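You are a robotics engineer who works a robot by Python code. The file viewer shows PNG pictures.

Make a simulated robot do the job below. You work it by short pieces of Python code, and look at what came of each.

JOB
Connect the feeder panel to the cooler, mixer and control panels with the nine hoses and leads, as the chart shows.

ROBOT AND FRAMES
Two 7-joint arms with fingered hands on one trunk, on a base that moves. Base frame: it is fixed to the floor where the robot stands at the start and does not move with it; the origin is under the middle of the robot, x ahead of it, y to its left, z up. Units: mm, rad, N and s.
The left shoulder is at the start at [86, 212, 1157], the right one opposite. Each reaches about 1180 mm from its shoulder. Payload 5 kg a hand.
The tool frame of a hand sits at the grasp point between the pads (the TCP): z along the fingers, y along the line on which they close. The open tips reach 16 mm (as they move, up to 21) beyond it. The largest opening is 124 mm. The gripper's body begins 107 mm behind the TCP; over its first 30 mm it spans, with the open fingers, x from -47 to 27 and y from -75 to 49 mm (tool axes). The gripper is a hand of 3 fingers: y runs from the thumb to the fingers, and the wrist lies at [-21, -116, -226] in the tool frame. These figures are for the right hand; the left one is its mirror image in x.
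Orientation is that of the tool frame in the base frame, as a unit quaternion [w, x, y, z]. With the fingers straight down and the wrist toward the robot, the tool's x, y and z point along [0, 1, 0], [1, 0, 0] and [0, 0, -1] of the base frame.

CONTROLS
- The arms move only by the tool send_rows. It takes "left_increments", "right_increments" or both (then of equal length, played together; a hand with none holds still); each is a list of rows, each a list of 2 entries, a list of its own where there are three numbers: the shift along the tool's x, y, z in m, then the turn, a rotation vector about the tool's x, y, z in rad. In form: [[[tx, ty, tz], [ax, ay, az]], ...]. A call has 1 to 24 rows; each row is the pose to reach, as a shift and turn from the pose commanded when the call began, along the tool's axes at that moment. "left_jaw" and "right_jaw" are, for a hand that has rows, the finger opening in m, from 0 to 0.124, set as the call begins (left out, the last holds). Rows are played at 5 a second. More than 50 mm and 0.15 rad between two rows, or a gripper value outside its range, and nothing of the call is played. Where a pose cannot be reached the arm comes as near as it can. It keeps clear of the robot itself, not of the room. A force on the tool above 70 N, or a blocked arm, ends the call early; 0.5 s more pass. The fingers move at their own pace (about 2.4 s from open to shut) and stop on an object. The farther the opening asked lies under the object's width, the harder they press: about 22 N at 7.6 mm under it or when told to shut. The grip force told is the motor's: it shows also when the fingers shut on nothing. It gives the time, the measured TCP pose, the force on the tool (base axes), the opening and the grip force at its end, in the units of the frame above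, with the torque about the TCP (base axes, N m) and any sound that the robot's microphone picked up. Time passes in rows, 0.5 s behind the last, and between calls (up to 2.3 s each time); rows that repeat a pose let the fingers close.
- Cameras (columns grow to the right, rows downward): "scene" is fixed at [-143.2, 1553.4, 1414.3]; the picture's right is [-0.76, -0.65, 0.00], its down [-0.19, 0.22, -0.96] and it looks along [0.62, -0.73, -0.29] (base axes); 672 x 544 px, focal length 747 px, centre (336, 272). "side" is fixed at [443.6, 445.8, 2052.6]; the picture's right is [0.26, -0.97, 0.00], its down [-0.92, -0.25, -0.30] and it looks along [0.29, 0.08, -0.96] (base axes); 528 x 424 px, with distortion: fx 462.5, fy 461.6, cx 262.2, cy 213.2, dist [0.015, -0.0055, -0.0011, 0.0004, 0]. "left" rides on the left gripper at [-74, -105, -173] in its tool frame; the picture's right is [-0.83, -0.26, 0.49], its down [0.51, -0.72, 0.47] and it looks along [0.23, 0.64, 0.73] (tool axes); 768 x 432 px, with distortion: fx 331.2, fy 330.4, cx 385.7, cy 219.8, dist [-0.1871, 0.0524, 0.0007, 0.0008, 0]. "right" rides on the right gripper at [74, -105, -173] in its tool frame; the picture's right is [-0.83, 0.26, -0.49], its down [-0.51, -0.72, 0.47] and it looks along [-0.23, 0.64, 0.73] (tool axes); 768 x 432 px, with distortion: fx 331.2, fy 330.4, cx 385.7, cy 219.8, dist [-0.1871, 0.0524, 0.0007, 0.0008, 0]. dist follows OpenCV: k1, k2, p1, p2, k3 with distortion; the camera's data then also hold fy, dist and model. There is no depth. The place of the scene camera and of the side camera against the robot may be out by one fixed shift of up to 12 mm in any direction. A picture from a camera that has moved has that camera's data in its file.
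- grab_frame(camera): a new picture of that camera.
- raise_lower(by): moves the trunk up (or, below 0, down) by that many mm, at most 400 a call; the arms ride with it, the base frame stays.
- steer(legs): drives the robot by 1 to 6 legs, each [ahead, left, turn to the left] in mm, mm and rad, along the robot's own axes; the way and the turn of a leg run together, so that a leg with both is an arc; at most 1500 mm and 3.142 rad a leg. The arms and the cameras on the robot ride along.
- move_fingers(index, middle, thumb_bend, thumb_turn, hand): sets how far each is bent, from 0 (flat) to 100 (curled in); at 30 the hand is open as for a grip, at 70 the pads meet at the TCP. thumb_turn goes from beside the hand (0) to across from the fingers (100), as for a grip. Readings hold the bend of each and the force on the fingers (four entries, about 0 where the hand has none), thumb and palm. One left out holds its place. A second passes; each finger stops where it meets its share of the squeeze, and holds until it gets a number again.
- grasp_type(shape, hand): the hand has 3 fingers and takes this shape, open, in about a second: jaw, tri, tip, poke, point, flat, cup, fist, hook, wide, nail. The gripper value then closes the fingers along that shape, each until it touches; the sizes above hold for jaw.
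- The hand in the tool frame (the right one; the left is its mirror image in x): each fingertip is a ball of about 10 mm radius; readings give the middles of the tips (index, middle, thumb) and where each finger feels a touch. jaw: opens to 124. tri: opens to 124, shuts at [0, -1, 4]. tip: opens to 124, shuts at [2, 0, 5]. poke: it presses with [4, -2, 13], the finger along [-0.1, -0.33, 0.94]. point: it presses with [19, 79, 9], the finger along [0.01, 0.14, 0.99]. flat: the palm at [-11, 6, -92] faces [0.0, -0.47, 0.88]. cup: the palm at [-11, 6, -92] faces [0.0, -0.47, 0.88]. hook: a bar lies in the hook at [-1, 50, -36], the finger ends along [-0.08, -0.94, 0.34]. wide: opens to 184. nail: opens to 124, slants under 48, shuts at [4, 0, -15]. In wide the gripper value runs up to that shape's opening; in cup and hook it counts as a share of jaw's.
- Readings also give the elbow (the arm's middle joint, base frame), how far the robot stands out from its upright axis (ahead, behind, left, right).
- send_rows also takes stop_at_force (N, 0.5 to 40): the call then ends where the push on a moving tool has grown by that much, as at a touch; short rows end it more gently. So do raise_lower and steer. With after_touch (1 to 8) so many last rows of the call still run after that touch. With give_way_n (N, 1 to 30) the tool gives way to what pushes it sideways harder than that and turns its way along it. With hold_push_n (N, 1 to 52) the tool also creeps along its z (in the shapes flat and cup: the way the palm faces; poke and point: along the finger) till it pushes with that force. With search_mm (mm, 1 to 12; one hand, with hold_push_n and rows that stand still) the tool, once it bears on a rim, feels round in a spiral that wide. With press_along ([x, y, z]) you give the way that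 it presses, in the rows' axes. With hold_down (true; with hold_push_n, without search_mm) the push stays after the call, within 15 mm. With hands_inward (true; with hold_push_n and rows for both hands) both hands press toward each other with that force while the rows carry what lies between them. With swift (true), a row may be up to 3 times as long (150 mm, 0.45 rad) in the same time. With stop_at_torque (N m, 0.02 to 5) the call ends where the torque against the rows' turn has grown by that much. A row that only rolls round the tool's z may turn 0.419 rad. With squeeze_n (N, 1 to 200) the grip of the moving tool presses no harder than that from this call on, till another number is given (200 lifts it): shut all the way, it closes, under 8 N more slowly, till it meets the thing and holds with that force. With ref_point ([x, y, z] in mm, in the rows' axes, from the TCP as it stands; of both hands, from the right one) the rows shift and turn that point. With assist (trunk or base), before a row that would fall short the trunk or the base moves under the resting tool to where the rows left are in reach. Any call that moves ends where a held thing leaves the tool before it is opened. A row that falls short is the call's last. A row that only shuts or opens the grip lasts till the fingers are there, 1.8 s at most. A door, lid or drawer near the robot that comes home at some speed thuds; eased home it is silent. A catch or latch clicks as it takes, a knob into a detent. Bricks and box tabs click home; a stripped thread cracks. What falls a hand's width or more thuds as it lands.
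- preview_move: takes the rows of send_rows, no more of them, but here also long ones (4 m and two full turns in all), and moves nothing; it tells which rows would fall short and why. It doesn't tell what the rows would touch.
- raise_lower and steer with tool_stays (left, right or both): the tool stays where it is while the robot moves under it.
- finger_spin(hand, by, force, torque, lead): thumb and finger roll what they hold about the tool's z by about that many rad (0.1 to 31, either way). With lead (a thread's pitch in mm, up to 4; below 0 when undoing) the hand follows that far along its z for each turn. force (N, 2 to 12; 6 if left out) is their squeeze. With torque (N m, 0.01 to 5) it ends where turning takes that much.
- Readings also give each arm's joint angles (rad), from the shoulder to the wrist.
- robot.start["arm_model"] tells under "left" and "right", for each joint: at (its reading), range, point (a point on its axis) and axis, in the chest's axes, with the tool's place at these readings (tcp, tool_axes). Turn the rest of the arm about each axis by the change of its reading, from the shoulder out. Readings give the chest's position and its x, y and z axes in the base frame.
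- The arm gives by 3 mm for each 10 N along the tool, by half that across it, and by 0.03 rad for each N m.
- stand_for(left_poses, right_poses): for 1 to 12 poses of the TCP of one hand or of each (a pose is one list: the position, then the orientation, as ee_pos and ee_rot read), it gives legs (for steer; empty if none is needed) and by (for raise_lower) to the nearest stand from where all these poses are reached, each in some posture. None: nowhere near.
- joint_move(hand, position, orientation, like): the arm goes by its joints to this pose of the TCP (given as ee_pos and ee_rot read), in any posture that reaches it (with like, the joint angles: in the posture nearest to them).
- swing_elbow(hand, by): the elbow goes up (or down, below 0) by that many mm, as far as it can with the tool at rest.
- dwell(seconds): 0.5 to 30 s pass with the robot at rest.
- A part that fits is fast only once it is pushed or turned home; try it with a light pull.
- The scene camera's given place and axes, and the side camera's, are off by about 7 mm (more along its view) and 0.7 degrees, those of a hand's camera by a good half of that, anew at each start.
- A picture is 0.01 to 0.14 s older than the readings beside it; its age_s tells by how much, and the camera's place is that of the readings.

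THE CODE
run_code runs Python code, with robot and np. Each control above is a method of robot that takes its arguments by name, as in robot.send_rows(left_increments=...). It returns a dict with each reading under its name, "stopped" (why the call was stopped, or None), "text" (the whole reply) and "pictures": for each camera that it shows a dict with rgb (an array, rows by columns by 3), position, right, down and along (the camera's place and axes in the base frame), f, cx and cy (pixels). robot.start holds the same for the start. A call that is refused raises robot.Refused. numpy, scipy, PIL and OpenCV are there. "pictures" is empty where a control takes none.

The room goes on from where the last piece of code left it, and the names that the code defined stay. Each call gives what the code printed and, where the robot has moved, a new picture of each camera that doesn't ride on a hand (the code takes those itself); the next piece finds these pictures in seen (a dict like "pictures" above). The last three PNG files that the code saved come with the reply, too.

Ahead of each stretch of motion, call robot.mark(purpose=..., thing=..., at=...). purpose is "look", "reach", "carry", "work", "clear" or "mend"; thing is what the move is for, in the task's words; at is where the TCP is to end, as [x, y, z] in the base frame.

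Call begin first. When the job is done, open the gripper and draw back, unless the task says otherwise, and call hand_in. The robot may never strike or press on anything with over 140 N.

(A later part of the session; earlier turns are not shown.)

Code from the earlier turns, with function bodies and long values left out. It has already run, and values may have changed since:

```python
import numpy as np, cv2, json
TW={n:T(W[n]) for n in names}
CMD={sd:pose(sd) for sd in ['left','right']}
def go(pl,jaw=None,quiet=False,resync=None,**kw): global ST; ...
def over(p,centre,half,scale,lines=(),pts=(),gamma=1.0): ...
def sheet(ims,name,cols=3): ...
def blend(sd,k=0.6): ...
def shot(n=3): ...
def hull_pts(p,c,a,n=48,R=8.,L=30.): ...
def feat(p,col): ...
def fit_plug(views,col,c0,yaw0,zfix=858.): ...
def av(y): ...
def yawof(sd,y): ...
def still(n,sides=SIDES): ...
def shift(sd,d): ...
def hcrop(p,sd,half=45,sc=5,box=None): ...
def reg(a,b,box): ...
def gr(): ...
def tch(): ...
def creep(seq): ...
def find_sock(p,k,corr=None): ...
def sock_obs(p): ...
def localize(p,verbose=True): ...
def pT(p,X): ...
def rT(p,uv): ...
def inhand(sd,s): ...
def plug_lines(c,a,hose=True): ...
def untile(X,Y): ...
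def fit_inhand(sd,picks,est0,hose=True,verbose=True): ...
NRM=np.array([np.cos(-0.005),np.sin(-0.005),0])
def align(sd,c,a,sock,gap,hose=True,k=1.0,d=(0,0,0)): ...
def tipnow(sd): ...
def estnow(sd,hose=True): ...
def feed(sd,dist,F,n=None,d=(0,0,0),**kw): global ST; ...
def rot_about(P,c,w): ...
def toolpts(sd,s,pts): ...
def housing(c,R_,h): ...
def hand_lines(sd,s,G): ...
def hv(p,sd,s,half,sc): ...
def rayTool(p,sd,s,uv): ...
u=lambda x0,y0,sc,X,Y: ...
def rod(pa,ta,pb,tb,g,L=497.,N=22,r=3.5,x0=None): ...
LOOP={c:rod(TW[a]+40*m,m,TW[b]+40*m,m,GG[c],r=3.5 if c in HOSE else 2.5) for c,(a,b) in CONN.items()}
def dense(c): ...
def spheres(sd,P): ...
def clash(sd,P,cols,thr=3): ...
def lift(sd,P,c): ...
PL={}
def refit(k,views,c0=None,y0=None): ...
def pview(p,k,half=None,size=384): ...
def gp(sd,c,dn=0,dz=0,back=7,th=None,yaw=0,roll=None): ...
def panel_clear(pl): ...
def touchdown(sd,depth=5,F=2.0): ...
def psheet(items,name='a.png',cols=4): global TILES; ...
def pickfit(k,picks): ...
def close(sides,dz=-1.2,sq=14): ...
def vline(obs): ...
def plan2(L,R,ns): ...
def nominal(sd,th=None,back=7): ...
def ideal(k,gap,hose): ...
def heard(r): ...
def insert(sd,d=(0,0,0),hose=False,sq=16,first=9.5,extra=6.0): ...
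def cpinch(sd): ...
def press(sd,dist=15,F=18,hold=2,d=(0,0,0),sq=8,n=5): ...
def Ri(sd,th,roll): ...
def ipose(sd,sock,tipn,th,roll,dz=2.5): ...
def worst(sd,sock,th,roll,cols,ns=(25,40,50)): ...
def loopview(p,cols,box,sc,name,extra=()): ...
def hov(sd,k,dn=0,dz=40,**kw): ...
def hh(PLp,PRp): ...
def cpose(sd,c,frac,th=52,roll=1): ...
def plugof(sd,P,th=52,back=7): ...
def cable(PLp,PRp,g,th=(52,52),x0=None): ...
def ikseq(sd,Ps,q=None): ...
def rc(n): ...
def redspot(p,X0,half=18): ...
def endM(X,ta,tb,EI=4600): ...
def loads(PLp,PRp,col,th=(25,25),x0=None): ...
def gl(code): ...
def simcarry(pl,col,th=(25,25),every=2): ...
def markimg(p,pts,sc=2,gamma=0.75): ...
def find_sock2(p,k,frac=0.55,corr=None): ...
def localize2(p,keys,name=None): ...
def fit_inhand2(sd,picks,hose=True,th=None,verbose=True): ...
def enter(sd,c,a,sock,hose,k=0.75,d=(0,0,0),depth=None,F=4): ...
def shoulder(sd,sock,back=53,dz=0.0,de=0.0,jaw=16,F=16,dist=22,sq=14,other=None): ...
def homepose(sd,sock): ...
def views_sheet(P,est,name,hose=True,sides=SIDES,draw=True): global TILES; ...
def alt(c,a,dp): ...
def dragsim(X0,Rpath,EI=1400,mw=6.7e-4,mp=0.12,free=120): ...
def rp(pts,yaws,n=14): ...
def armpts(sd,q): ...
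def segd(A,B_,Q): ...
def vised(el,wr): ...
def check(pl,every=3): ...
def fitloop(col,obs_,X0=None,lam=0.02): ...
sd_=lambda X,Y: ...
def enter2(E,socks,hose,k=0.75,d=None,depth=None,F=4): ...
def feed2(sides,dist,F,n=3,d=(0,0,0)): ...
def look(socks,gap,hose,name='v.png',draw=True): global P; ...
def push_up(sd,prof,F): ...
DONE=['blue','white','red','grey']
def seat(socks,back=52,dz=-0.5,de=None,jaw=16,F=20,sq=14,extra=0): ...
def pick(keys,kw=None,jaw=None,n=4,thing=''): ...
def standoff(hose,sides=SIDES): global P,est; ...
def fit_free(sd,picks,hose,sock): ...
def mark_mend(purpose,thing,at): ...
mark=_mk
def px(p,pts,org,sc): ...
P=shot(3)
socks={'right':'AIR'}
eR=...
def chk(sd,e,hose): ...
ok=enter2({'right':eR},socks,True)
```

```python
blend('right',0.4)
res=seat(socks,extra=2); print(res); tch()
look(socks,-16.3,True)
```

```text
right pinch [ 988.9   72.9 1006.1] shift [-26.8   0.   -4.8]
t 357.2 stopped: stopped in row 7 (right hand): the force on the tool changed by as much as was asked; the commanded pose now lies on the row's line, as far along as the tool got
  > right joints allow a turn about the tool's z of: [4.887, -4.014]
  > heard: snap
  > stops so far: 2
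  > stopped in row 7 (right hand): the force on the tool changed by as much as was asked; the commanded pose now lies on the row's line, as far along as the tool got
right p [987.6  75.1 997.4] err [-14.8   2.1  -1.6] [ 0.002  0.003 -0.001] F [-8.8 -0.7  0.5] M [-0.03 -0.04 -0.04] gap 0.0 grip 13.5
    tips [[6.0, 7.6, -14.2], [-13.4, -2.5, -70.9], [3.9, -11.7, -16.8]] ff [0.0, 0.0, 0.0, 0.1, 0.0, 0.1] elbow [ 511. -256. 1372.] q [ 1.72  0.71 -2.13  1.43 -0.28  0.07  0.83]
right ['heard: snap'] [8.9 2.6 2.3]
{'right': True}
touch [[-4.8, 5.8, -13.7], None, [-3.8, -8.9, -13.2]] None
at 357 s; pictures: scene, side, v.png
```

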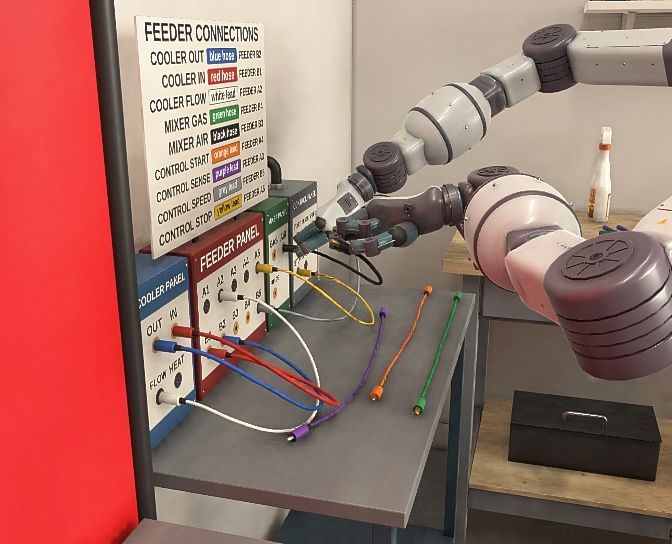

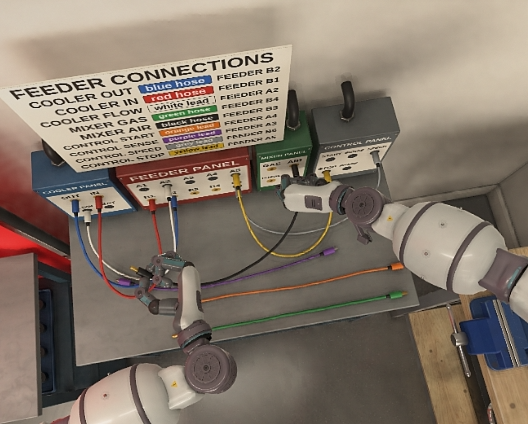

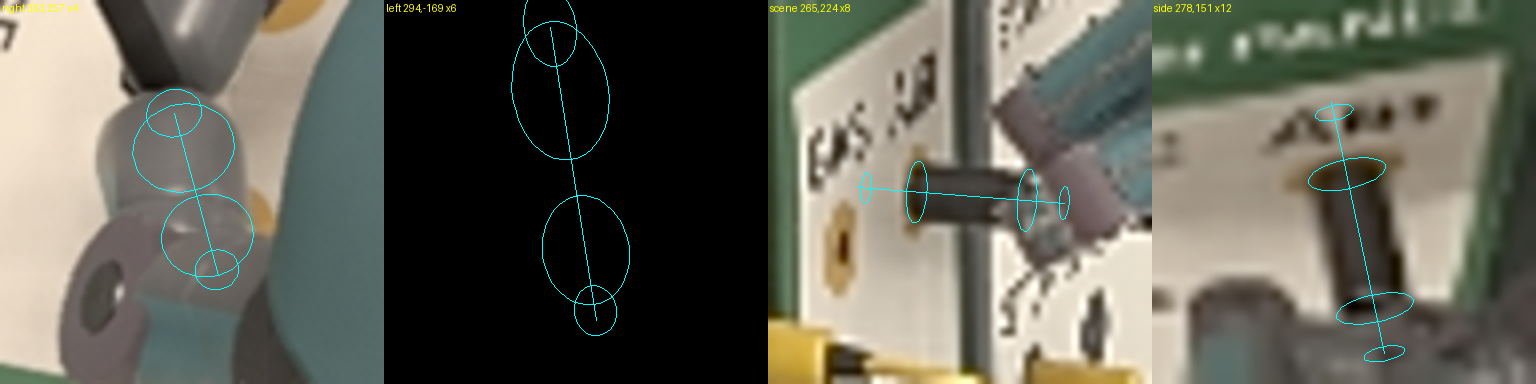

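```python
blend('right',0.8)
L=[cpose('left',[787,424,1110],0.38,79,0),cpose('left',[815,368,1058],0.6,73,-3),cpose('left',[885,330,968],0.92,61,-10),ipose('left','B3',60,52,-12)]
R=[shift('right',[-14,0,0]),shift('right',[-45,-5,30]),shift('right',[-52,-8,38]),shift('right',[-52,-8,38])]
pl=plan2(L,R,[2,5,7,5]); panel_clear(pl); print(check(pl))
fx=ipose('right','AIR',22,52,0)
simcarry({'left':pl['left'],'right':[fx]*len(pl['left'])},'black',(52,52))
```

```text
left max step 20.8 0.089
right max step 11.1 0.0
{'left': {'panel': 48.5, 'table': 58.1, 'post': 302, 'white': (1, 'tMCP', 108)}, 'right': {'panel': 40.0, 'table': 144.3, 'post': 604}}
rows 19 hand-hand 143 vise 287 {'left': ('elbow lowest', [433.0, 741.0, 1160.0], [1.52, 0.57, -1.94, 1.41, 0.77, -0.25, -0.48]), 'right': ('elbow lowest', [504.0, -260.0, 1378.0], [1.88, 0.79, -2.25, 1.63, -0.26, -0.01, 0.86])} 
True
0 [(-19, 22), (-21, -29)] low [822. 153. 979.] nmin 752.0 len 497.0 {} 256
2 [(-20, 20), (-25, -24)] low [804. 163. 972.] nmin 749.0 len 497.0 {} 246
4 [(-23, 17), (-30, -14)] low [784. 163. 956.] nmin 742.0 len 497.0 {} 220
6 [(-25, 17), (-34, -7)] low [767. 166. 942.] nmin 739.0 len 497.0 {} 193
8 [(-26, 19), (-36, -4)] low [767. 157. 929.] nmin 741.0 len 497.0 {} 175
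10 [(-27, 23), (-38, -2)] low [758. 172. 918.] nmin 746.0 len 497.0 {} 163
12 [(-27, 26), (-37, -1)] low [756. 193. 909.] nmin 754.0 len 497.0 {} 157
14 [(-26, 26), (-37, -2)] low [766. 199. 903.] nmin 765.0 len 497.0 {} 153
16 [(-26, 25), (-36, -4)] low [781. 231. 899.] nmin 778.0 len 497.0 {} 149
18 [(-26, 23), (-35, -6)] low [800. 241. 894.] nmin 793.0 len 497.0 {} 139
at 357 s; pictures: none, as the robot has not moved
```

```python
L=[cpose('left',[787,424,1110],0.38,79,0),cpose('left',[815,364,1056],0.6,73,-4),cpose('left',[885,324,966],0.92,61,-12),ipose('left','B3',60,52,-12)]
pl=plan2(L,R,[2,5,7,5]); panel_clear(pl); assert check(pl)
mark('carry','black hose plug to B3',L[-1][0])
r=go(pl,jaw={'right':24}); tch()
socks={'left':'B3'}
standoff(True,['left'])
```

```text
left max step 21.8 0.089
right max step 11.1 0.0
{'left': {'panel': 48.5, 'table': 58.1, 'post': 302, 'white': (-2, 'tMCP', 108)}, 'right': {'panel': 40.0, 'table': 144.3, 'post': 604}}
rows 19 hand-hand 138 vise 287 {'left': ('elbow lowest', [433.0, 740.0, 1160.0], [1.5, 0.58, -1.91, 1.41, 0.8, -0.27, -0.53]), 'right': ('elbow lowest', [504.0, -260.0, 1378.0], [1.88, 0.79, -2.25, 1.63, -0.26, -0.01, 0.86])} 
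t 362.3 stopped: None
  > left joints allow a turn about the tool's z of: [0.175, -1.745]
  > right joints allow a turn about the tool's z of: [4.887, -4.014]
  > stops so far: 2
left p [971.6 330.5 917.4] err [-0.2 -0.2 -0.8] [ 0.003  0.003 -0.007] F [-0.7 -0.2  0.1] M [-0.   -0.01  0.01] gap 7.2 grip 6.0
    tips [[-6.3, 13.0, -13.7], [11.9, -3.4, -71.7], [-3.8, -17.3, -16.1]] ff [6.4, 0.0, 0.1, 0.0, 5.5, 0.0] elbow [ 526.  689. 1290.] q [ 1.51  0.58 -1.92  1.41  0.82 -0.26 -0.55]
right p [ 938.5   66.4 1034.3] err [ 3.1 -0.2 -1.3] [-0.001 -0.     0.002] F [ 0.4  0.  -0.3] M [ 0.01  0.   -0.01] gap 24.5 grip 0.0
    tips [[5.3, 21.7, -13.2], [-13.6, -4.0, -56.9], [2.6, -23.5, -16.2]] ff [0.0, 0.0, 0.1, 0.0, 0.0, 0.0] elbow [ 483. -286. 1423.] q [ 1.87  0.79 -2.25  1.62 -0.25 -0.    0.84]
touch [[-5.9, 6.4, -13.9], None, [-5.1, -8.9, -14.2]] None
scene ['HEAT', 'A1', 'A3', 'A4', 'B3', 'B4', 'GAS', 'PURGE', 'START', 'SENSE'] shift [ 0.   0.1 -0.1] [-0.  0.  0.] res 0.16
side ['HEAT', 'A1', 'A3', 'A4', 'B3', 'B4', 'GAS', 'PURGE', 'START', 'SENSE', 'SPARE'] shift [-0.1 -0.   0.1] [-0. -0.  0.] res 0.24
left ['A3'] shift [ 0.3  0.7 -0.7] [-0.001  0.002 -0.001] res 0.03
right ['A3', 'A4', 'B4'] shift [ 0.1 -0.2 -0.2] [-0.001 -0.001  0.   ] res 0.09
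{'left': (array([964.21 , 331.316, 921.085]), array([ 1.   , -0.007, -0.003]))}
at 362 s; pictures: scene, side, v.png
```

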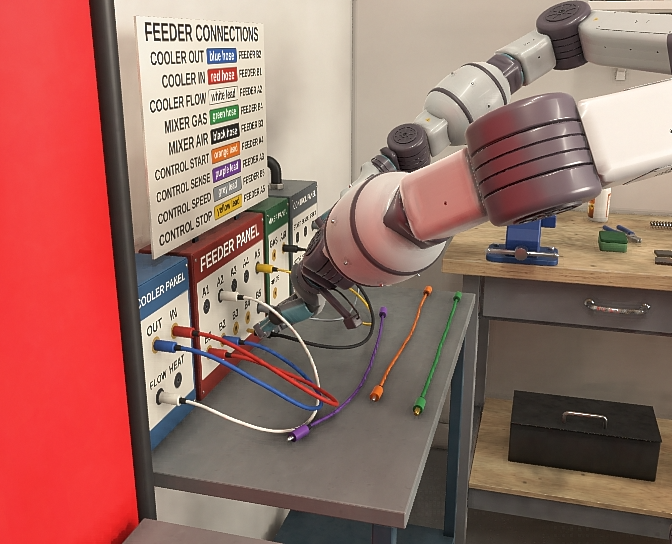

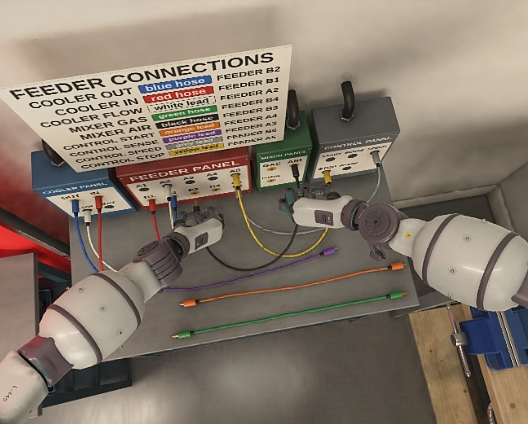

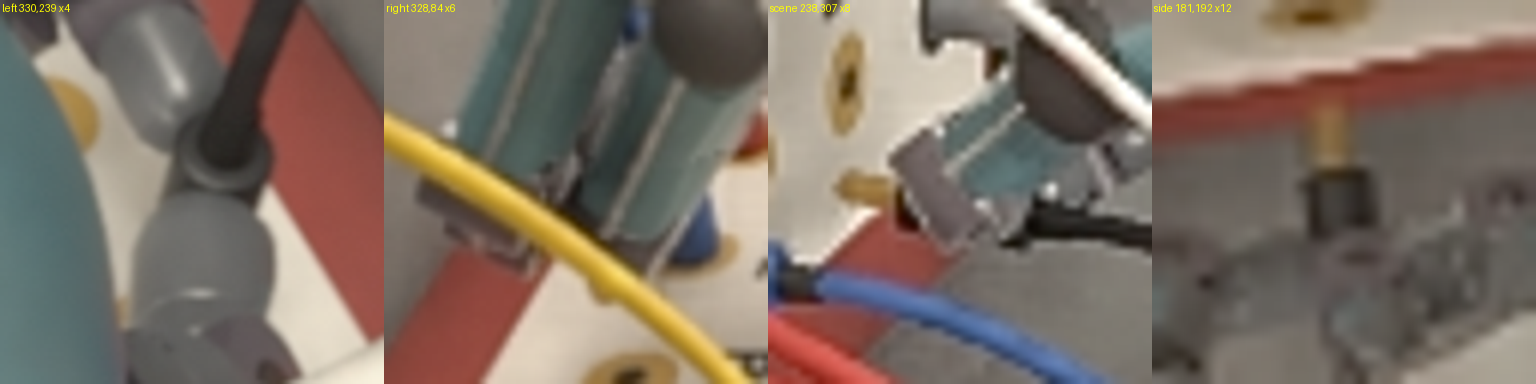

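```python
eL=fit_inhand2('left',[('rear',224,152),('sr',235,124),('tip',837,184),('front',903,194),('tip',1326,103),('front',1338,183)],True)
sheet(chk('left',eL,True)+[over(P['right'],eL[0]+eL[1]*10,30,8,plug_lines(*eL,True),gamma=0.75)],'a.png',4); print(TW['B3'])
```

```text
left hand shift [ 0.3  1.  -1. ] c [965.5 333.3 919.8] yaw,pitch [-2.6  2. ] tip [996.7 331.9 920.9] res [-0.4  1.   0.  -1.5  0.2  0.1  0.8  0.4  0.7  0.7 -1.  -2.   0.3  1.3 -0.4 -0.6  0.4]
[1017.438  331.213  921.871]
at 362 s; pictures: a.png
```

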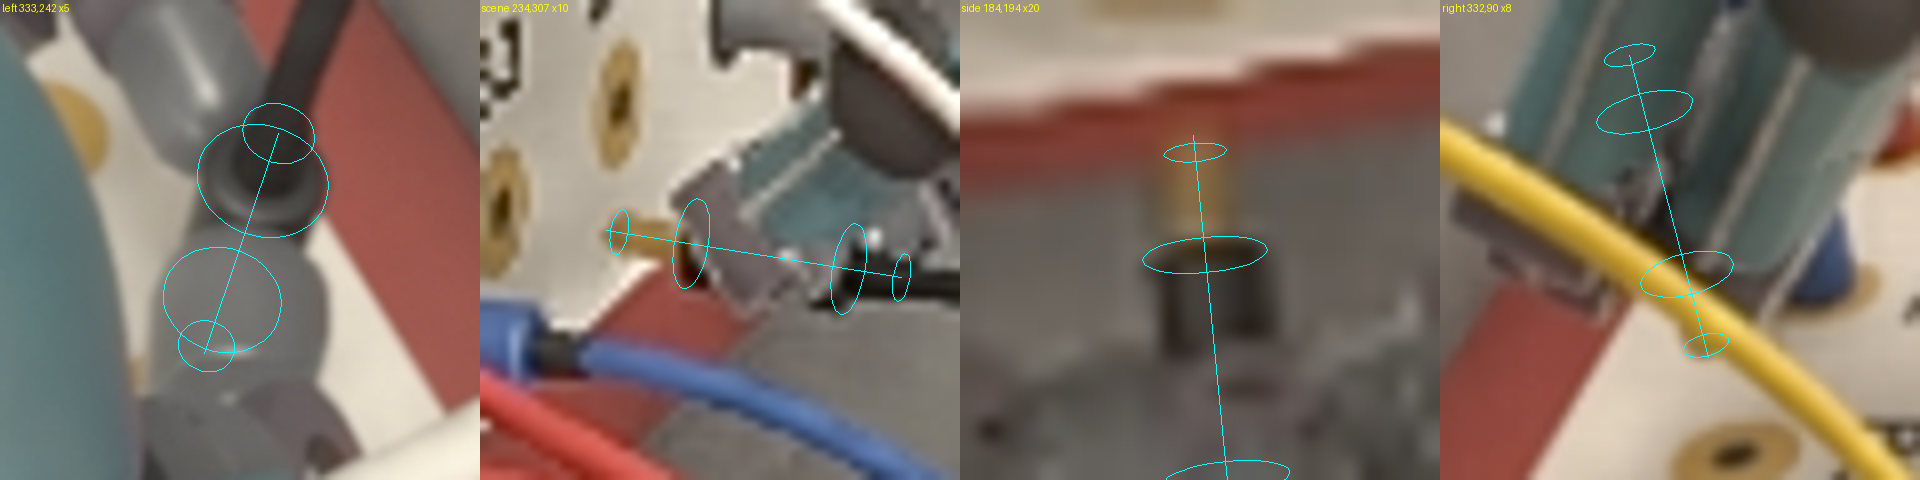

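```python
mark('work','black hose plug into B3',CMD['left'][0]+NRM*27)
ok=enter2({'left':eL},socks,True); print(ok)
look(socks,-6,True)
```

```text
t 364.0 stopped: None
  > left joints allow a turn about the tool's z of: [0.175, -1.745]
  > stops so far: 2
left p [999.3 331.5 919.2] err [-0.2  2.2 -0.6] [-0.     0.003 -0.007] F [-1.9 -0.2 -1.1] M [-0.01 -0.04 -0.01] gap 7.6 grip 11.0
    tips [[-6.3, 13.0, -13.7], [11.9, -3.4, -71.7], [-3.8, -17.3, -16.1]] ff [8.0, 0.0, 0.0, 0.1, 6.8, 0.0] elbow [ 545.  663. 1314.] q [ 1.57  0.51 -2.    1.31  0.96 -0.22 -0.58]
left planned 27.7 went 27.7 touch [[-4.5, 5.3, -9.4], None, [-2.7, -8.3, -10.8]]
True
at 364 s; pictures: scene, side, v.png
```

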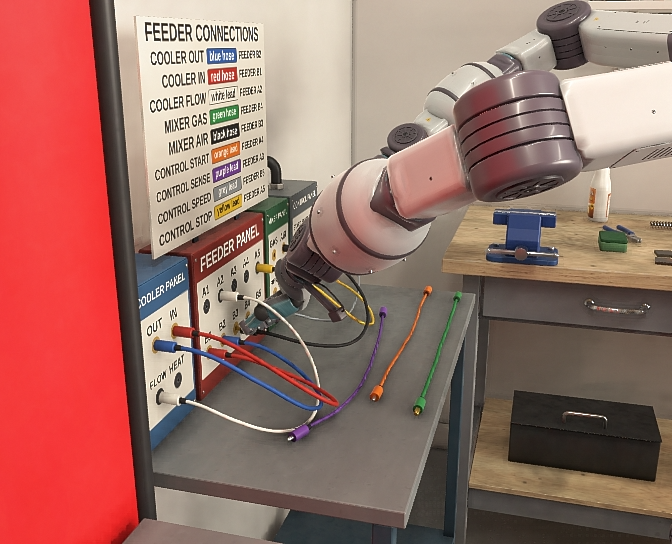

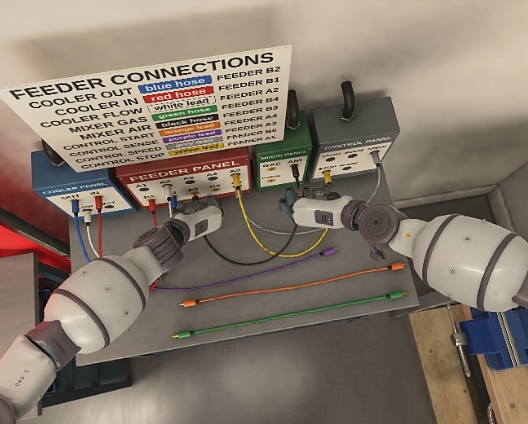

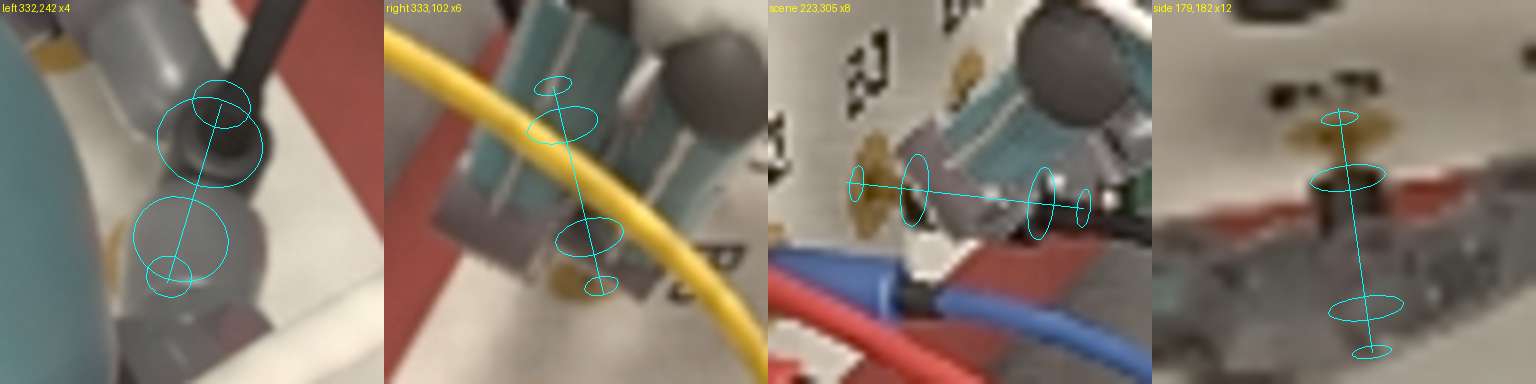

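```python
r=feed2(['left'],7,8,d=(0,0,0.4))
look(socks,-11,True)
```

```text
t 365.0 stopped: None
  > left joints allow a turn about the tool's z of: [0.0, -1.745]
  > stops so far: 2
left p [1005.   330.1  921.1] err [-1.6  0.9  0.9] [ 0.002 -0.002 -0.008] F [-7.7 -0.5 -0.2] M [ 0.02 -0.02  0.03] gap 6.9 grip 14.1
    tips [[-6.1, 11.9, -14.1], [11.9, -3.4, -71.7], [-3.8, -17.3, -16.1]] ff [13.9, 0.0, 0.0, 0.1, 14.7, 0.0] elbow [ 550.  657. 1317.] q [ 1.58  0.49 -2.03  1.29  1.   -0.2  -0.6 ]
left moved [ 5.6 -1.4  1.9] touch [[-5.6, 5.1, -7.9], None, [-2.7, -10.0, -6.7]]
[]
at 365 s; pictures: scene, side, v.png
```

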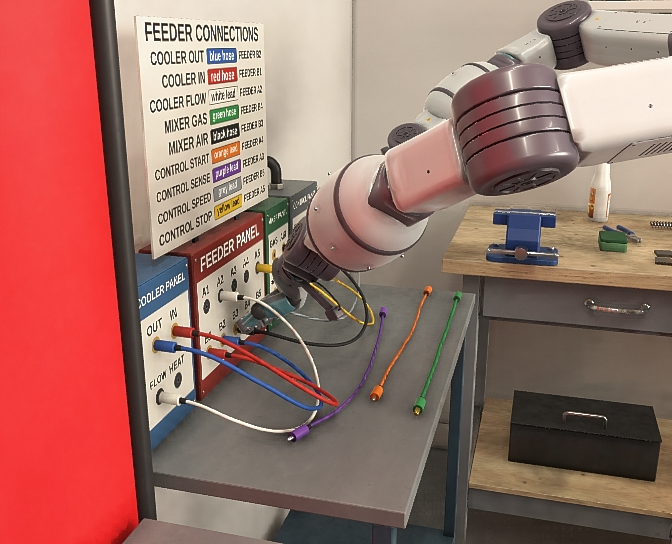

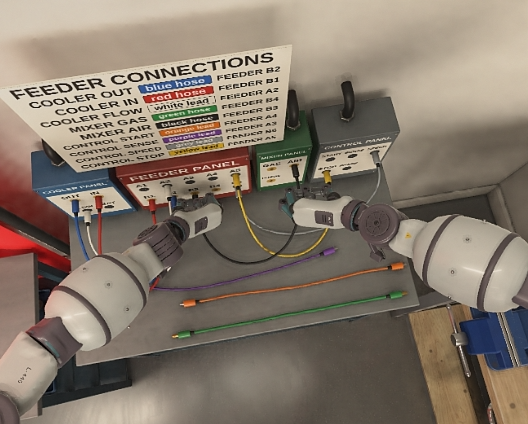

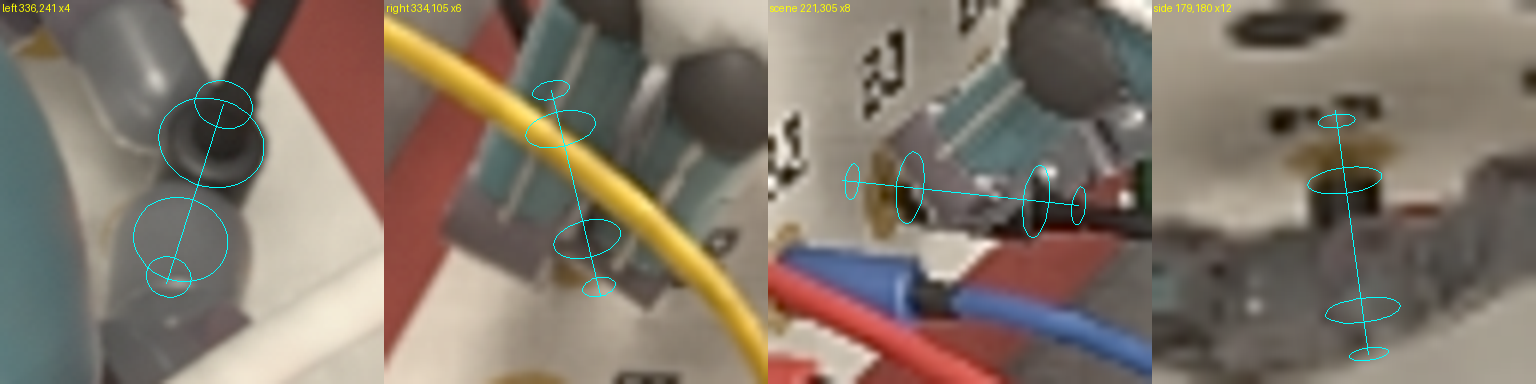

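```python
blend('left',0.4)
res=seat(socks,extra=2); print(res)
look(socks,-16.3,True)
```

```text
left pinch [990.7 330.  927.6] shift [-27.3   0.   -6.2]
t 370.1 stopped: stopped in row 7 (left hand): the force on the tool changed by as much as was asked; the commanded pose now lies on the row's line, as far along as the tool got
  > left joints allow a turn about the tool's z of: [0.175, -1.745]
  > heard: snap
  > stops so far: 2
  > stopped in row 7 (left hand): the force on the tool changed by as much as was asked; the commanded pose now lies on the row's line, as far along as the tool got
left p [989.8 329.1 917.1] err [-13.9  -0.3  -1.3] [ 0.004  0.    -0.006] F [-7.9  0.1 -1. ] M [-0.01 -0.05 -0.02] gap 1.3 grip 13.6
    tips [[-6.6, 8.8, -13.8], [13.4, -2.7, -71.1], [-3.8, -14.2, -16.9]] ff [0.0, 0.0, 0.0, 0.1, 0.0, 0.0] elbow [ 543.  671. 1302.] q [ 1.54  0.53 -1.96  1.34  0.92 -0.25 -0.57]
left ['heard: snap'] [ 8.5 -0.8  4.1]
{'left': True}
at 370 s; pictures: scene, side, v.png
```

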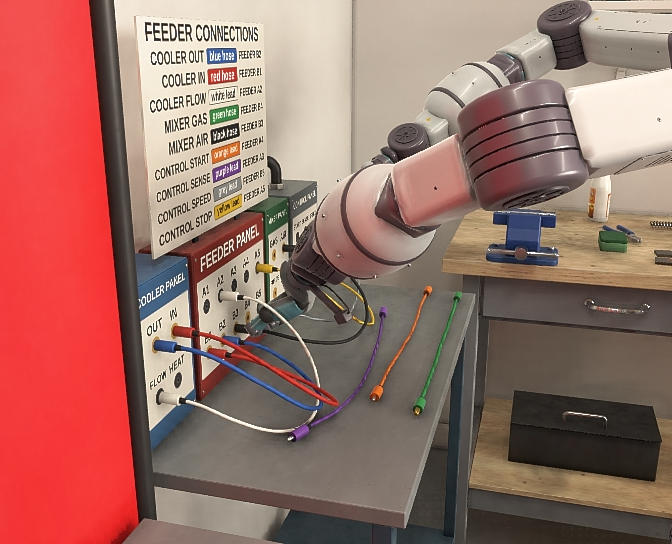

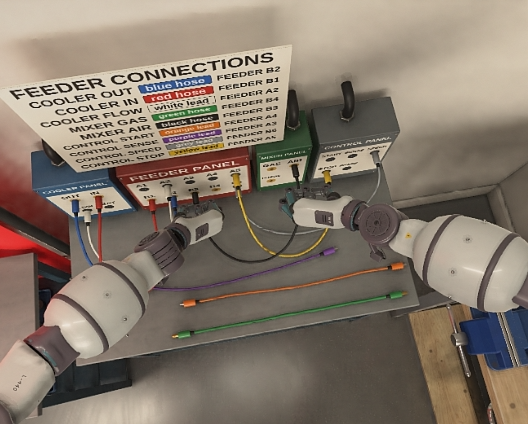

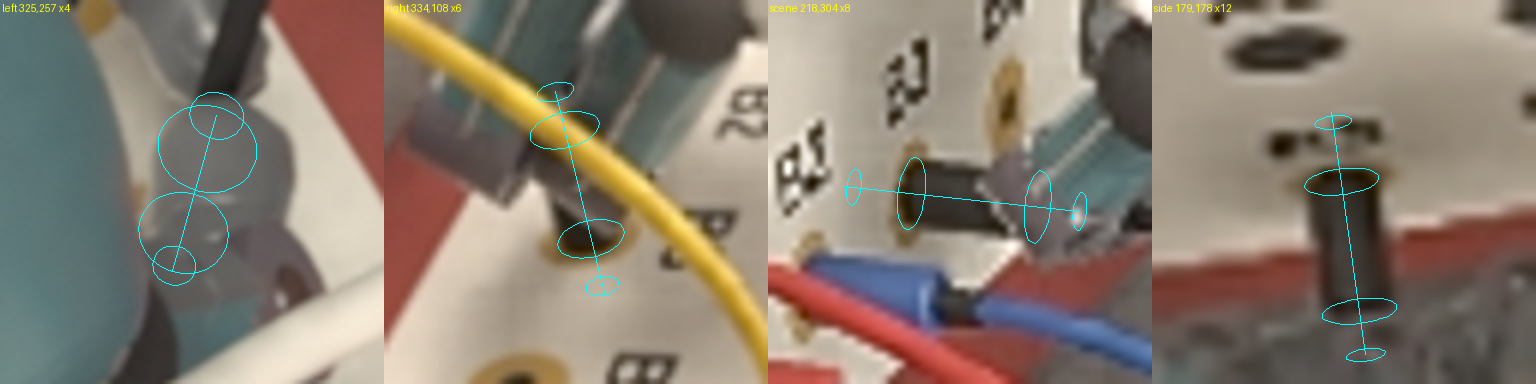

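```python
DONE.append('black')
P=shot(4)
for c_ in P: localize(P[c_],False)
loopview(P['scene'],['black'],(140,220,480,440),4,'b.png'); loopview(P['side'],['black'],(60,150,430,350),4,'a.png'); loopview(P['right'],['black'],(0,0,768,432),2,'c.png')
PL['greenL']=(np.array([672.5,413,858.]),np.pi/2); PL['greenR']=(np.array([675,-134,858.]),-np.pi/2)
refit('greenL',[P['scene'],P['side']]); refit('greenR',[P['scene'],P['side']])
```

```text
greenL [672.3 412.2 858. ] 89.8
greenR [ 675. -133.  858.] -89.7
at 370 s; pictures: b.png, a.png, c.png
```

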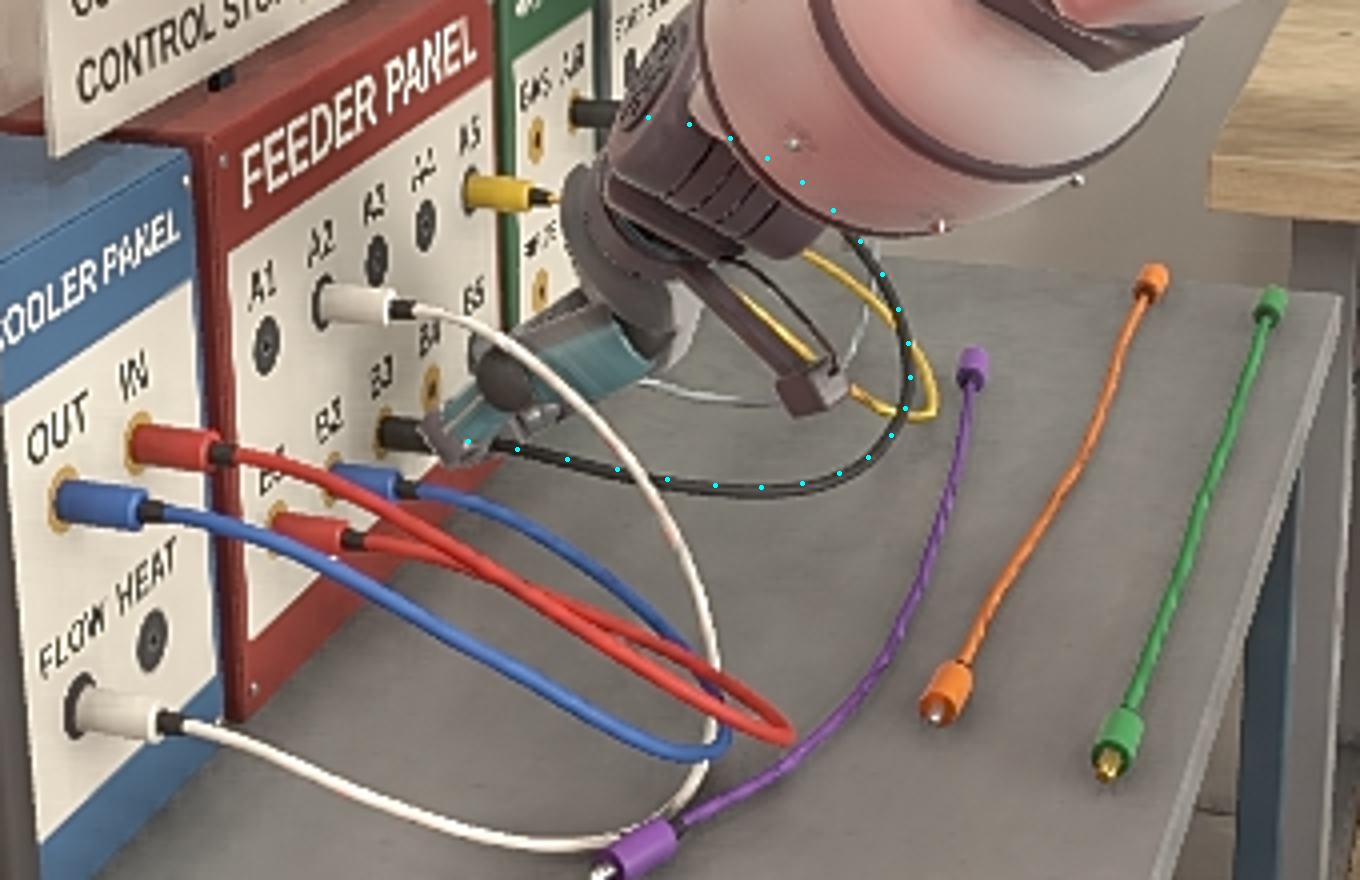

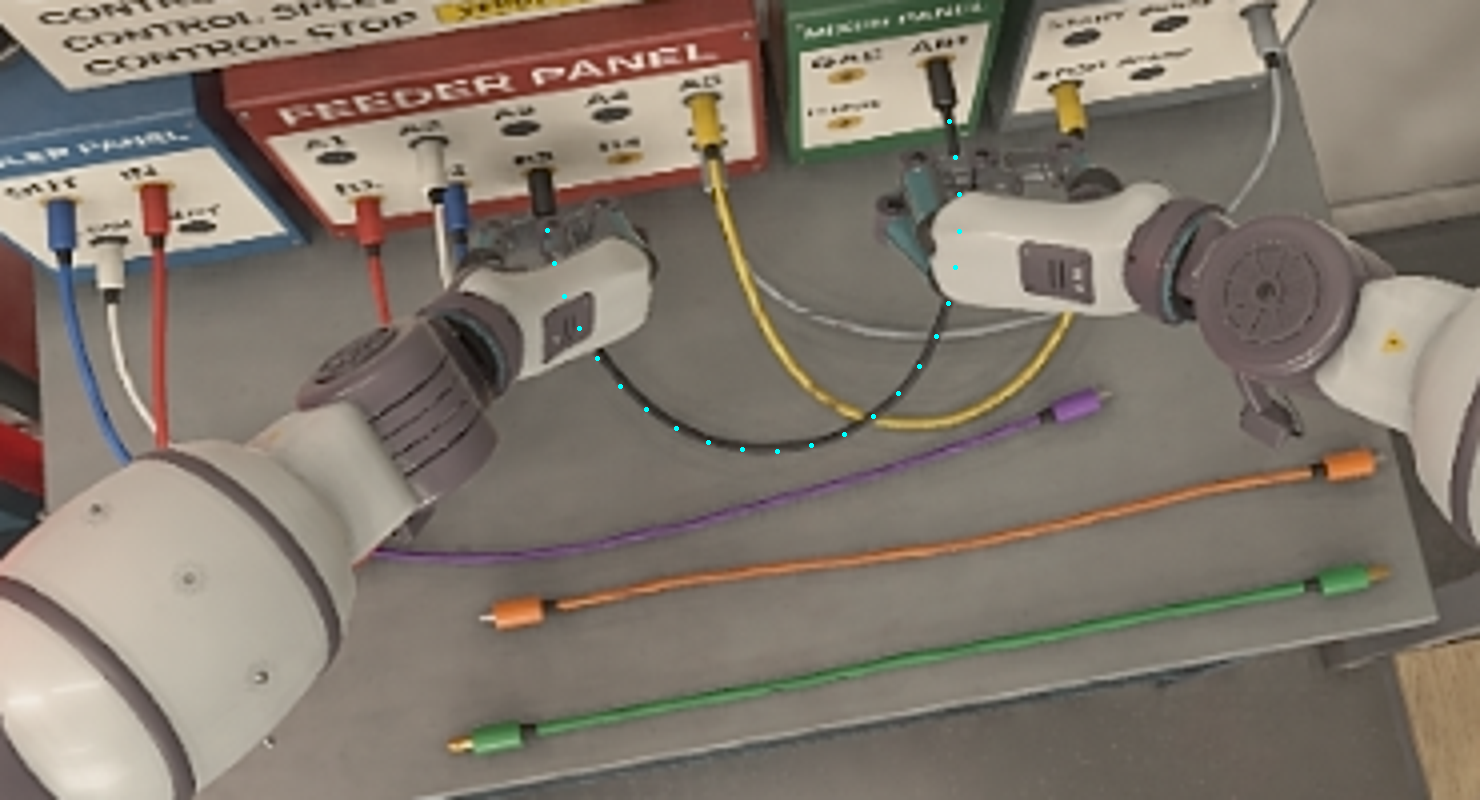

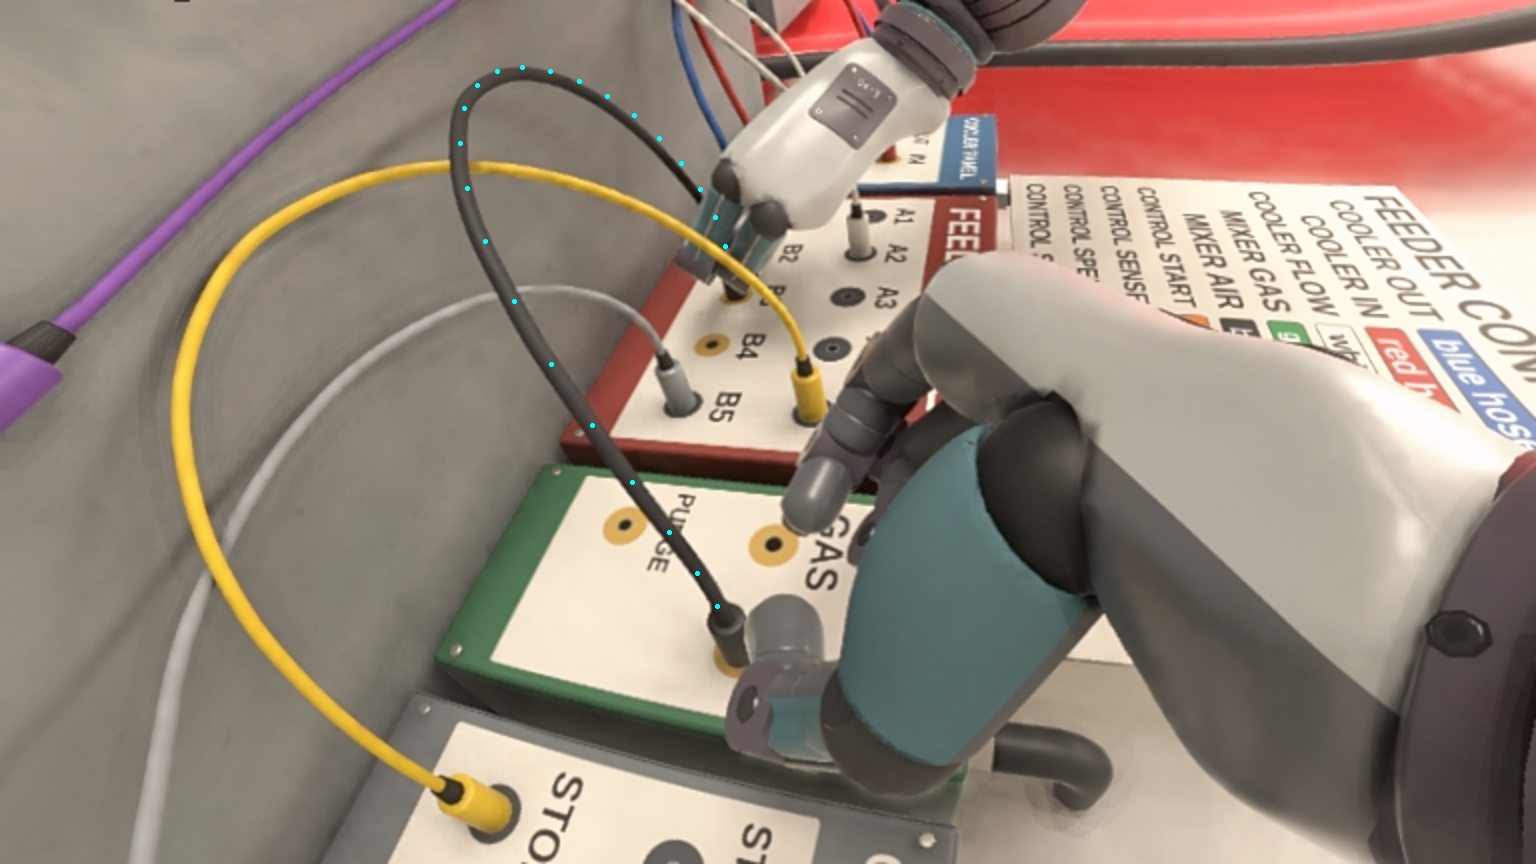

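```python
print('B4 / GAS')
for th in (58,52,45,38):
  for roll in (0,-4,-8,-12,-16): print(th,roll,worst('left','B4',th,roll,DONE,(28,42,60)),'| GAS',worst('right','GAS',th,roll,DONE,(28,42,60)))
print(LOOP['green'][::3].round().tolist()); print(LOOP['black'][::2].round().tolist())
print('hh',hh(ipose('left','B4',60,52,-8),ipose('right','GAS',60,52,-10)))
```

```text
B4 / GAS
58 0 {'grey': (-1, 'iDIP', 23), 'yellow': (-2, 'mMCP', 84), 'black': (3, 'tIP', 22)} | GAS {'black': (3, 'tIP', 23)}
58 -4 {'grey': (0, 'iPIP', 55), 'yellow': (2, 'mMCP', 96), 'black': (1, 'tIP', 22)} | GAS {'black': (1, 'tIP', 23)}
58 -8 {'grey': (4, 'iPIP', 55), 'yellow': (4, 'mMCP', 100), 'black': (-1, 'tIP', 22)} | GAS {'black': (-1, 'tIP', 23)}
58 -12 {'grey': (8, 'iPIP', 55), 'yellow': (5, 'mMCP', 100)} | GAS {}
58 -16 {'grey': (12, 'iPIP', 55), 'yellow': (8, 'mMCP', 112)} | GAS {}
52 0 {'grey': (-1, 'iDIP', 23), 'yellow': (0, 'mMCP', 79), 'black': (3, 'tIP', 22)} | GAS {'black': (4, 'tIP', 23)}
52 -4 {'grey': (-1, 'iDIP', 23), 'yellow': (3, 'mMCP', 88), 'black': (1, 'tIP', 22)} | GAS {'black': (1, 'tIP', 23)}
52 -8 {'grey': (2, 'iPIP', 55), 'yellow': (7, 'mMCP', 92), 'black': (-1, 'tIP', 22)} | GAS {'black': (-1, 'tIP', 23)}
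52 -12 {'grey': (6, 'iPIP', 55), 'yellow': (8, 'mMCP', 104)} | GAS {}
52 -16 {'grey': (9, 'iPIP', 55), 'yellow': (12, 'mMCP', 108)} | GAS {}
45 0 {'grey': (-1, 'iDIP', 23), 'yellow': (1, 'mMCP', 70), 'black': (4, 'tIP', 22)} | GAS {'black': (4, 'tIP', 23)}
45 -4 {'grey': (0, 'iDIP', 23), 'yellow': (5, 'mMCP', 84), 'black': (1, 'tIP', 22)} | GAS {'black': (1, 'tIP', 23)}
45 -8 {'grey': (0, 'iDIP', 23), 'yellow': (8, 'mMCP', 84), 'black': (-1, 'tIP', 22)} | GAS {'black': (-1, 'tIP', 23)}
45 -12 {'grey': (3, 'iPIP', 50), 'yellow': (10, 'mMCP', 100)} | GAS {}
45 -16 {'grey': (6, 'iPIP', 50), 'yellow': (14, 'mMCP', 100)} | GAS {}
38 0 {'grey': (-1, 'iDIP', 23), 'yellow': (2, 'mMCP', 60), 'black': (4, 'tIP', 22)} | GAS {'black': (4, 'tIP', 23)}
38 -4 {'grey': (0, 'iDIP', 23), 'yellow': (6, 'mMCP', 60), 'black': (2, 'tIP', 22)} | GAS {'black': (2, 'tIP', 23)}
38 -8 {'grey': (0, 'iDIP', 23), 'yellow': (10, 'mMCP', 74), 'black': (-1, 'tIP', 22)} | GAS {'black': (-1, 'tIP', 23)}
38 -12 {'grey': (0, 'iDIP', 23), 'yellow': (12, 'mMCP', 92)} | GAS {}
38 -16 {'grey': (4, 'iPIP', 50), 'yellow': (11, 'mMCP', 92)} | GAS {}
[[977.0, 275.0, 922.0], [911.0, 276.0, 907.0], [850.0, 262.0, 884.0], [801.0, 218.0, 878.0], [794.0, 158.0, 905.0], [832.0, 124.0, 947.0], [889.0, 121.0, 982.0], [954.0, 128.0, 1000.0]]
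[[977.0, 331.0, 922.0], [933.0, 327.0, 917.0], [891.0, 313.0, 906.0], [855.0, 288.0, 896.0], [829.0, 252.0, 891.0], [814.0, 209.0, 896.0], [815.0, 167.0, 909.0], [830.0, 130.0, 930.0], [856.0, 102.0, 954.0], [891.0, 85.0, 977.0], [932.0, 76.0, 995.0], [976.0, 73.0, 1002.0]]
hh (27, 'mMCP', 'iPIP')
at 370 s; pictures: none, as the robot has not moved
```

```python
blend('left',0.8); blend('right',0.5)
L=[shift('left',[-14,0,0]),shift('left',[-50,-6,32]),cpose('left',[830,328,985],0.75,52,-5),cpose('left',[725,372,950],0.3,52,1),hov('left','greenL',dz=35)]
R=[shift('right',[-12,-4,3]),shift('right',[-50,-25,5]),cpose('right',[800,-20,1030],0.68,52,1),cpose('right',[715,-95,960],0.26,52,2),hov('right','greenR',dz=35)]
pl=plan2(L,R,[2,3,5,7,6]); panel_clear(pl); print(check(pl))
```

```text
left max step 21.9 0.11
right max step 21.8 0.129
{'left': {'panel': 37.4, 'table': 36.6, 'post': 303}, 'right': {'panel': 86.5, 'table': 36.6, 'post': 616}}
rows 23 hand-hand 107 vise 220 {'left': ('elbow lowest', [410.0, 674.0, 1069.0], [0.86, 0.54, -1.38, 1.93, -0.18, -2.01, 0.74]), 'right': ('elbow lowest', [466.0, -302.0, 1329.0], [1.61, 0.83, -2.32, 2.03, 0.28, -1.68, 1.34])} {('left', 22): np.float64(0.02)}
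CHECK FAILS
False
at 370 s; pictures: none, as the robot has not moved
```

```python
print([np.round(j['range'],2).tolist() for j in robot.start['arm_model']['left']['joints']] if 'joints' in robot.start['arm_model']['left'] else robot.start['arm_model']['left'].keys())
for th in (52,47,42):
  for roll in (2,6):
    L[-1]=hov('left','greenL',dz=35,th=np.radians(th),roll=np.radians(roll))
    pl=plan2(L+[hov('left','greenL',dz=0,th=np.radians(th),roll=np.radians(roll))],R+[hov('right','greenR',dz=0)],[2,3,5,7,6,3]); print(th,roll,check(pl))
```

```text
dict_keys(['at', 'range', 'point', 'axis', 'slides', 'tcp', 'tool_axes'])
left max step 21.9 0.11
right max step 21.8 0.129
rows 26 hand-hand 107 vise 203 {'left': ('elbow lowest', [401.0, 669.0, 1057.0], [0.83, 0.53, -1.39, 1.87, -0.21, -1.97, 0.77]), 'right': ('elbow lowest', [474.0, -291.0, 1308.0], [1.56, 0.8, -2.32, 1.97, 0.26, -1.66, 1.38])} {('left', 21): np.float64(0.02), ('left', 22): np.float64(0.02)}
CHECK FAILS
52 2 False
left max step 21.9 0.109
right max step 21.8 0.129
rows 26 hand-hand 107 vise 203 {'left': ('elbow lowest', [397.0, 670.0, 1055.0], [0.82, 0.54, -1.41, 1.87, -0.27, -1.97, 0.81]), 'right': ('elbow lowest', [474.0, -291.0, 1308.0], [1.56, 0.8, -2.32, 1.97, 0.26, -1.66, 1.38])} {('left', 21): np.float64(0.01), ('left', 22): np.float64(0.02)}
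CHECK FAILS
52 6 False
left max step 21.9 0.109
right max step 21.8 0.129
rows 26 hand-hand 121 vise 203 {'left': ('elbow lowest', [396.0, 682.0, 1062.0], [0.83, 0.56, -1.37, 1.9, -0.16, -1.93, 0.82]), 'right': ('elbow lowest', [474.0, -291.0, 1308.0], [1.56, 0.8, -2.32, 1.97, 0.26, -1.66, 1.38])} 
47 2 True
left max step 21.9 0.109
right max step 21.8 0.129
rows 26 hand-hand 121 vise 203 {'left': ('elbow lowest', [392.0, 684.0, 1059.0], [0.82, 0.57, -1.39, 1.91, -0.22, -1.92, 0.86]), 'right': ('elbow lowest', [474.0, -291.0, 1308.0], [1.56, 0.8, -2.32, 1.97, 0.26, -1.66, 1.38])} 
47 6 True
left max step 21.9 0.11
right max step 21.8 0.129
rows 26 hand-hand 136 vise 203 {'left': ('elbow lowest', [388.0, 694.0, 1063.0], [0.81, 0.59, -1.33, 1.94, -0.11, -1.87, 0.86]), 'right': ('elbow lowest', [474.0, -291.0, 1308.0], [1.56, 0.8, -2.32, 1.97, 0.26, -1.66, 1.38])} 
42 2 True
left max step 21.9 0.11
right max step 21.8 0.129
rows 26 hand-hand 136 vise 203 {'left': ('elbow lowest', [383.0, 696.0, 1061.0], [0.8, 0.6, -1.35, 1.95, -0.18, -1.87, 0.9]), 'right': ('elbow lowest', [474.0, -291.0, 1308.0], [1.56, 0.8, -2.32, 1.97, 0.26, -1.66, 1.38])} 
42 6 True
at 370 s; pictures: none, as the robot has not moved
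```

```python
thL=47
kw={'left':dict(th=np.radians(thL))}
L=[shift('left',[-14,0,0]),shift('left',[-50,-6,32]),cpose('left',[830,328,985],0.75,50,-5),cpose('left',[725,372,950],0.3,47,1),hov('left','greenL',dz=35,**kw['left'])]
pl=plan2(L,R,[2,3,5,7,6]); panel_clear(pl); assert check(pl)
mark('reach','green hose plugs',L[-1][0])
r=go(pl,jaw={'left':22,'right':22})
P=shot(3)
for c_ in P: localize(P[c_],False)
psheet([(P['left'],'greenL'),(P['right'],'greenR')],'b.png',2)
old={k:PL[k] for k in ('greenL','greenR')}
refit('greenL',[P['left']]); refit('greenR',[P['right']])
psheet([(P['left'],'greenL'),(P['right'],'greenR')],'a.png',2)
```

```text
left max step 21.9 0.11
right max step 21.8 0.129
{'left': {'panel': 37.4, 'table': 36.6, 'post': 303}, 'right': {'panel': 86.5, 'table': 36.6, 'post': 616}}
rows 23 hand-hand 121 vise 220 {'left': ('elbow lowest', [413.0, 689.0, 1083.0], [0.89, 0.58, -1.39, 1.96, -0.1, -1.98, 0.83]), 'right': ('elbow lowest', [466.0, -302.0, 1329.0], [1.61, 0.83, -2.32, 2.03, 0.28, -1.68, 1.34])} 
t 375.5 stopped: None
  > left joints allow a turn about the tool's z of: [4.189, 0.0]
  > right joints allow a turn about the tool's z of: [0.698, -4.014]
  > stops so far: 2
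left p [677.7 418.4 890. ] err [ 3.6 -0.7  1.4] [0.    0.007 0.006] F [-0.1  0.  -0.3] M [ 0.02 -0.03 -0.01] gap 22.7 grip 0.1
    tips [[-5.5, 21.3, -13.1], [13.5, -4.8, -57.1], [-3.6, -22.1, -15.7]] ff [0.0, 0.1, 0.0, 0.0, 0.0, 0.0] elbow [ 418.  683. 1087.] q [ 0.91  0.57 -1.4   1.95 -0.08 -1.99  0.83]
right p [ 676.5 -140.9  888.5] err [-0.3 -0.6 -1.3] [-0.002 -0.003 -0.002] F [-0.7  0.9  0. ] M [ 0.   -0.02 -0.01] gap 22.9 grip 0.0
    tips [[4.8, 20.4, -15.4], [-13.6, -4.0, -56.9], [2.4, -21.6, -16.2]] ff [0.0, 0.1, 0.1, 0.0, 0.0, 0.0] elbow [ 422. -329. 1273.] q [ 1.4   0.92 -2.04  2.02  0.16 -1.72  1.18]
greenL [671.3 410.8 858. ] 89.5
greenR [ 675.4 -131.9  858. ] -88.1
at 375 s; pictures: scene, side, b.png, a.png
```

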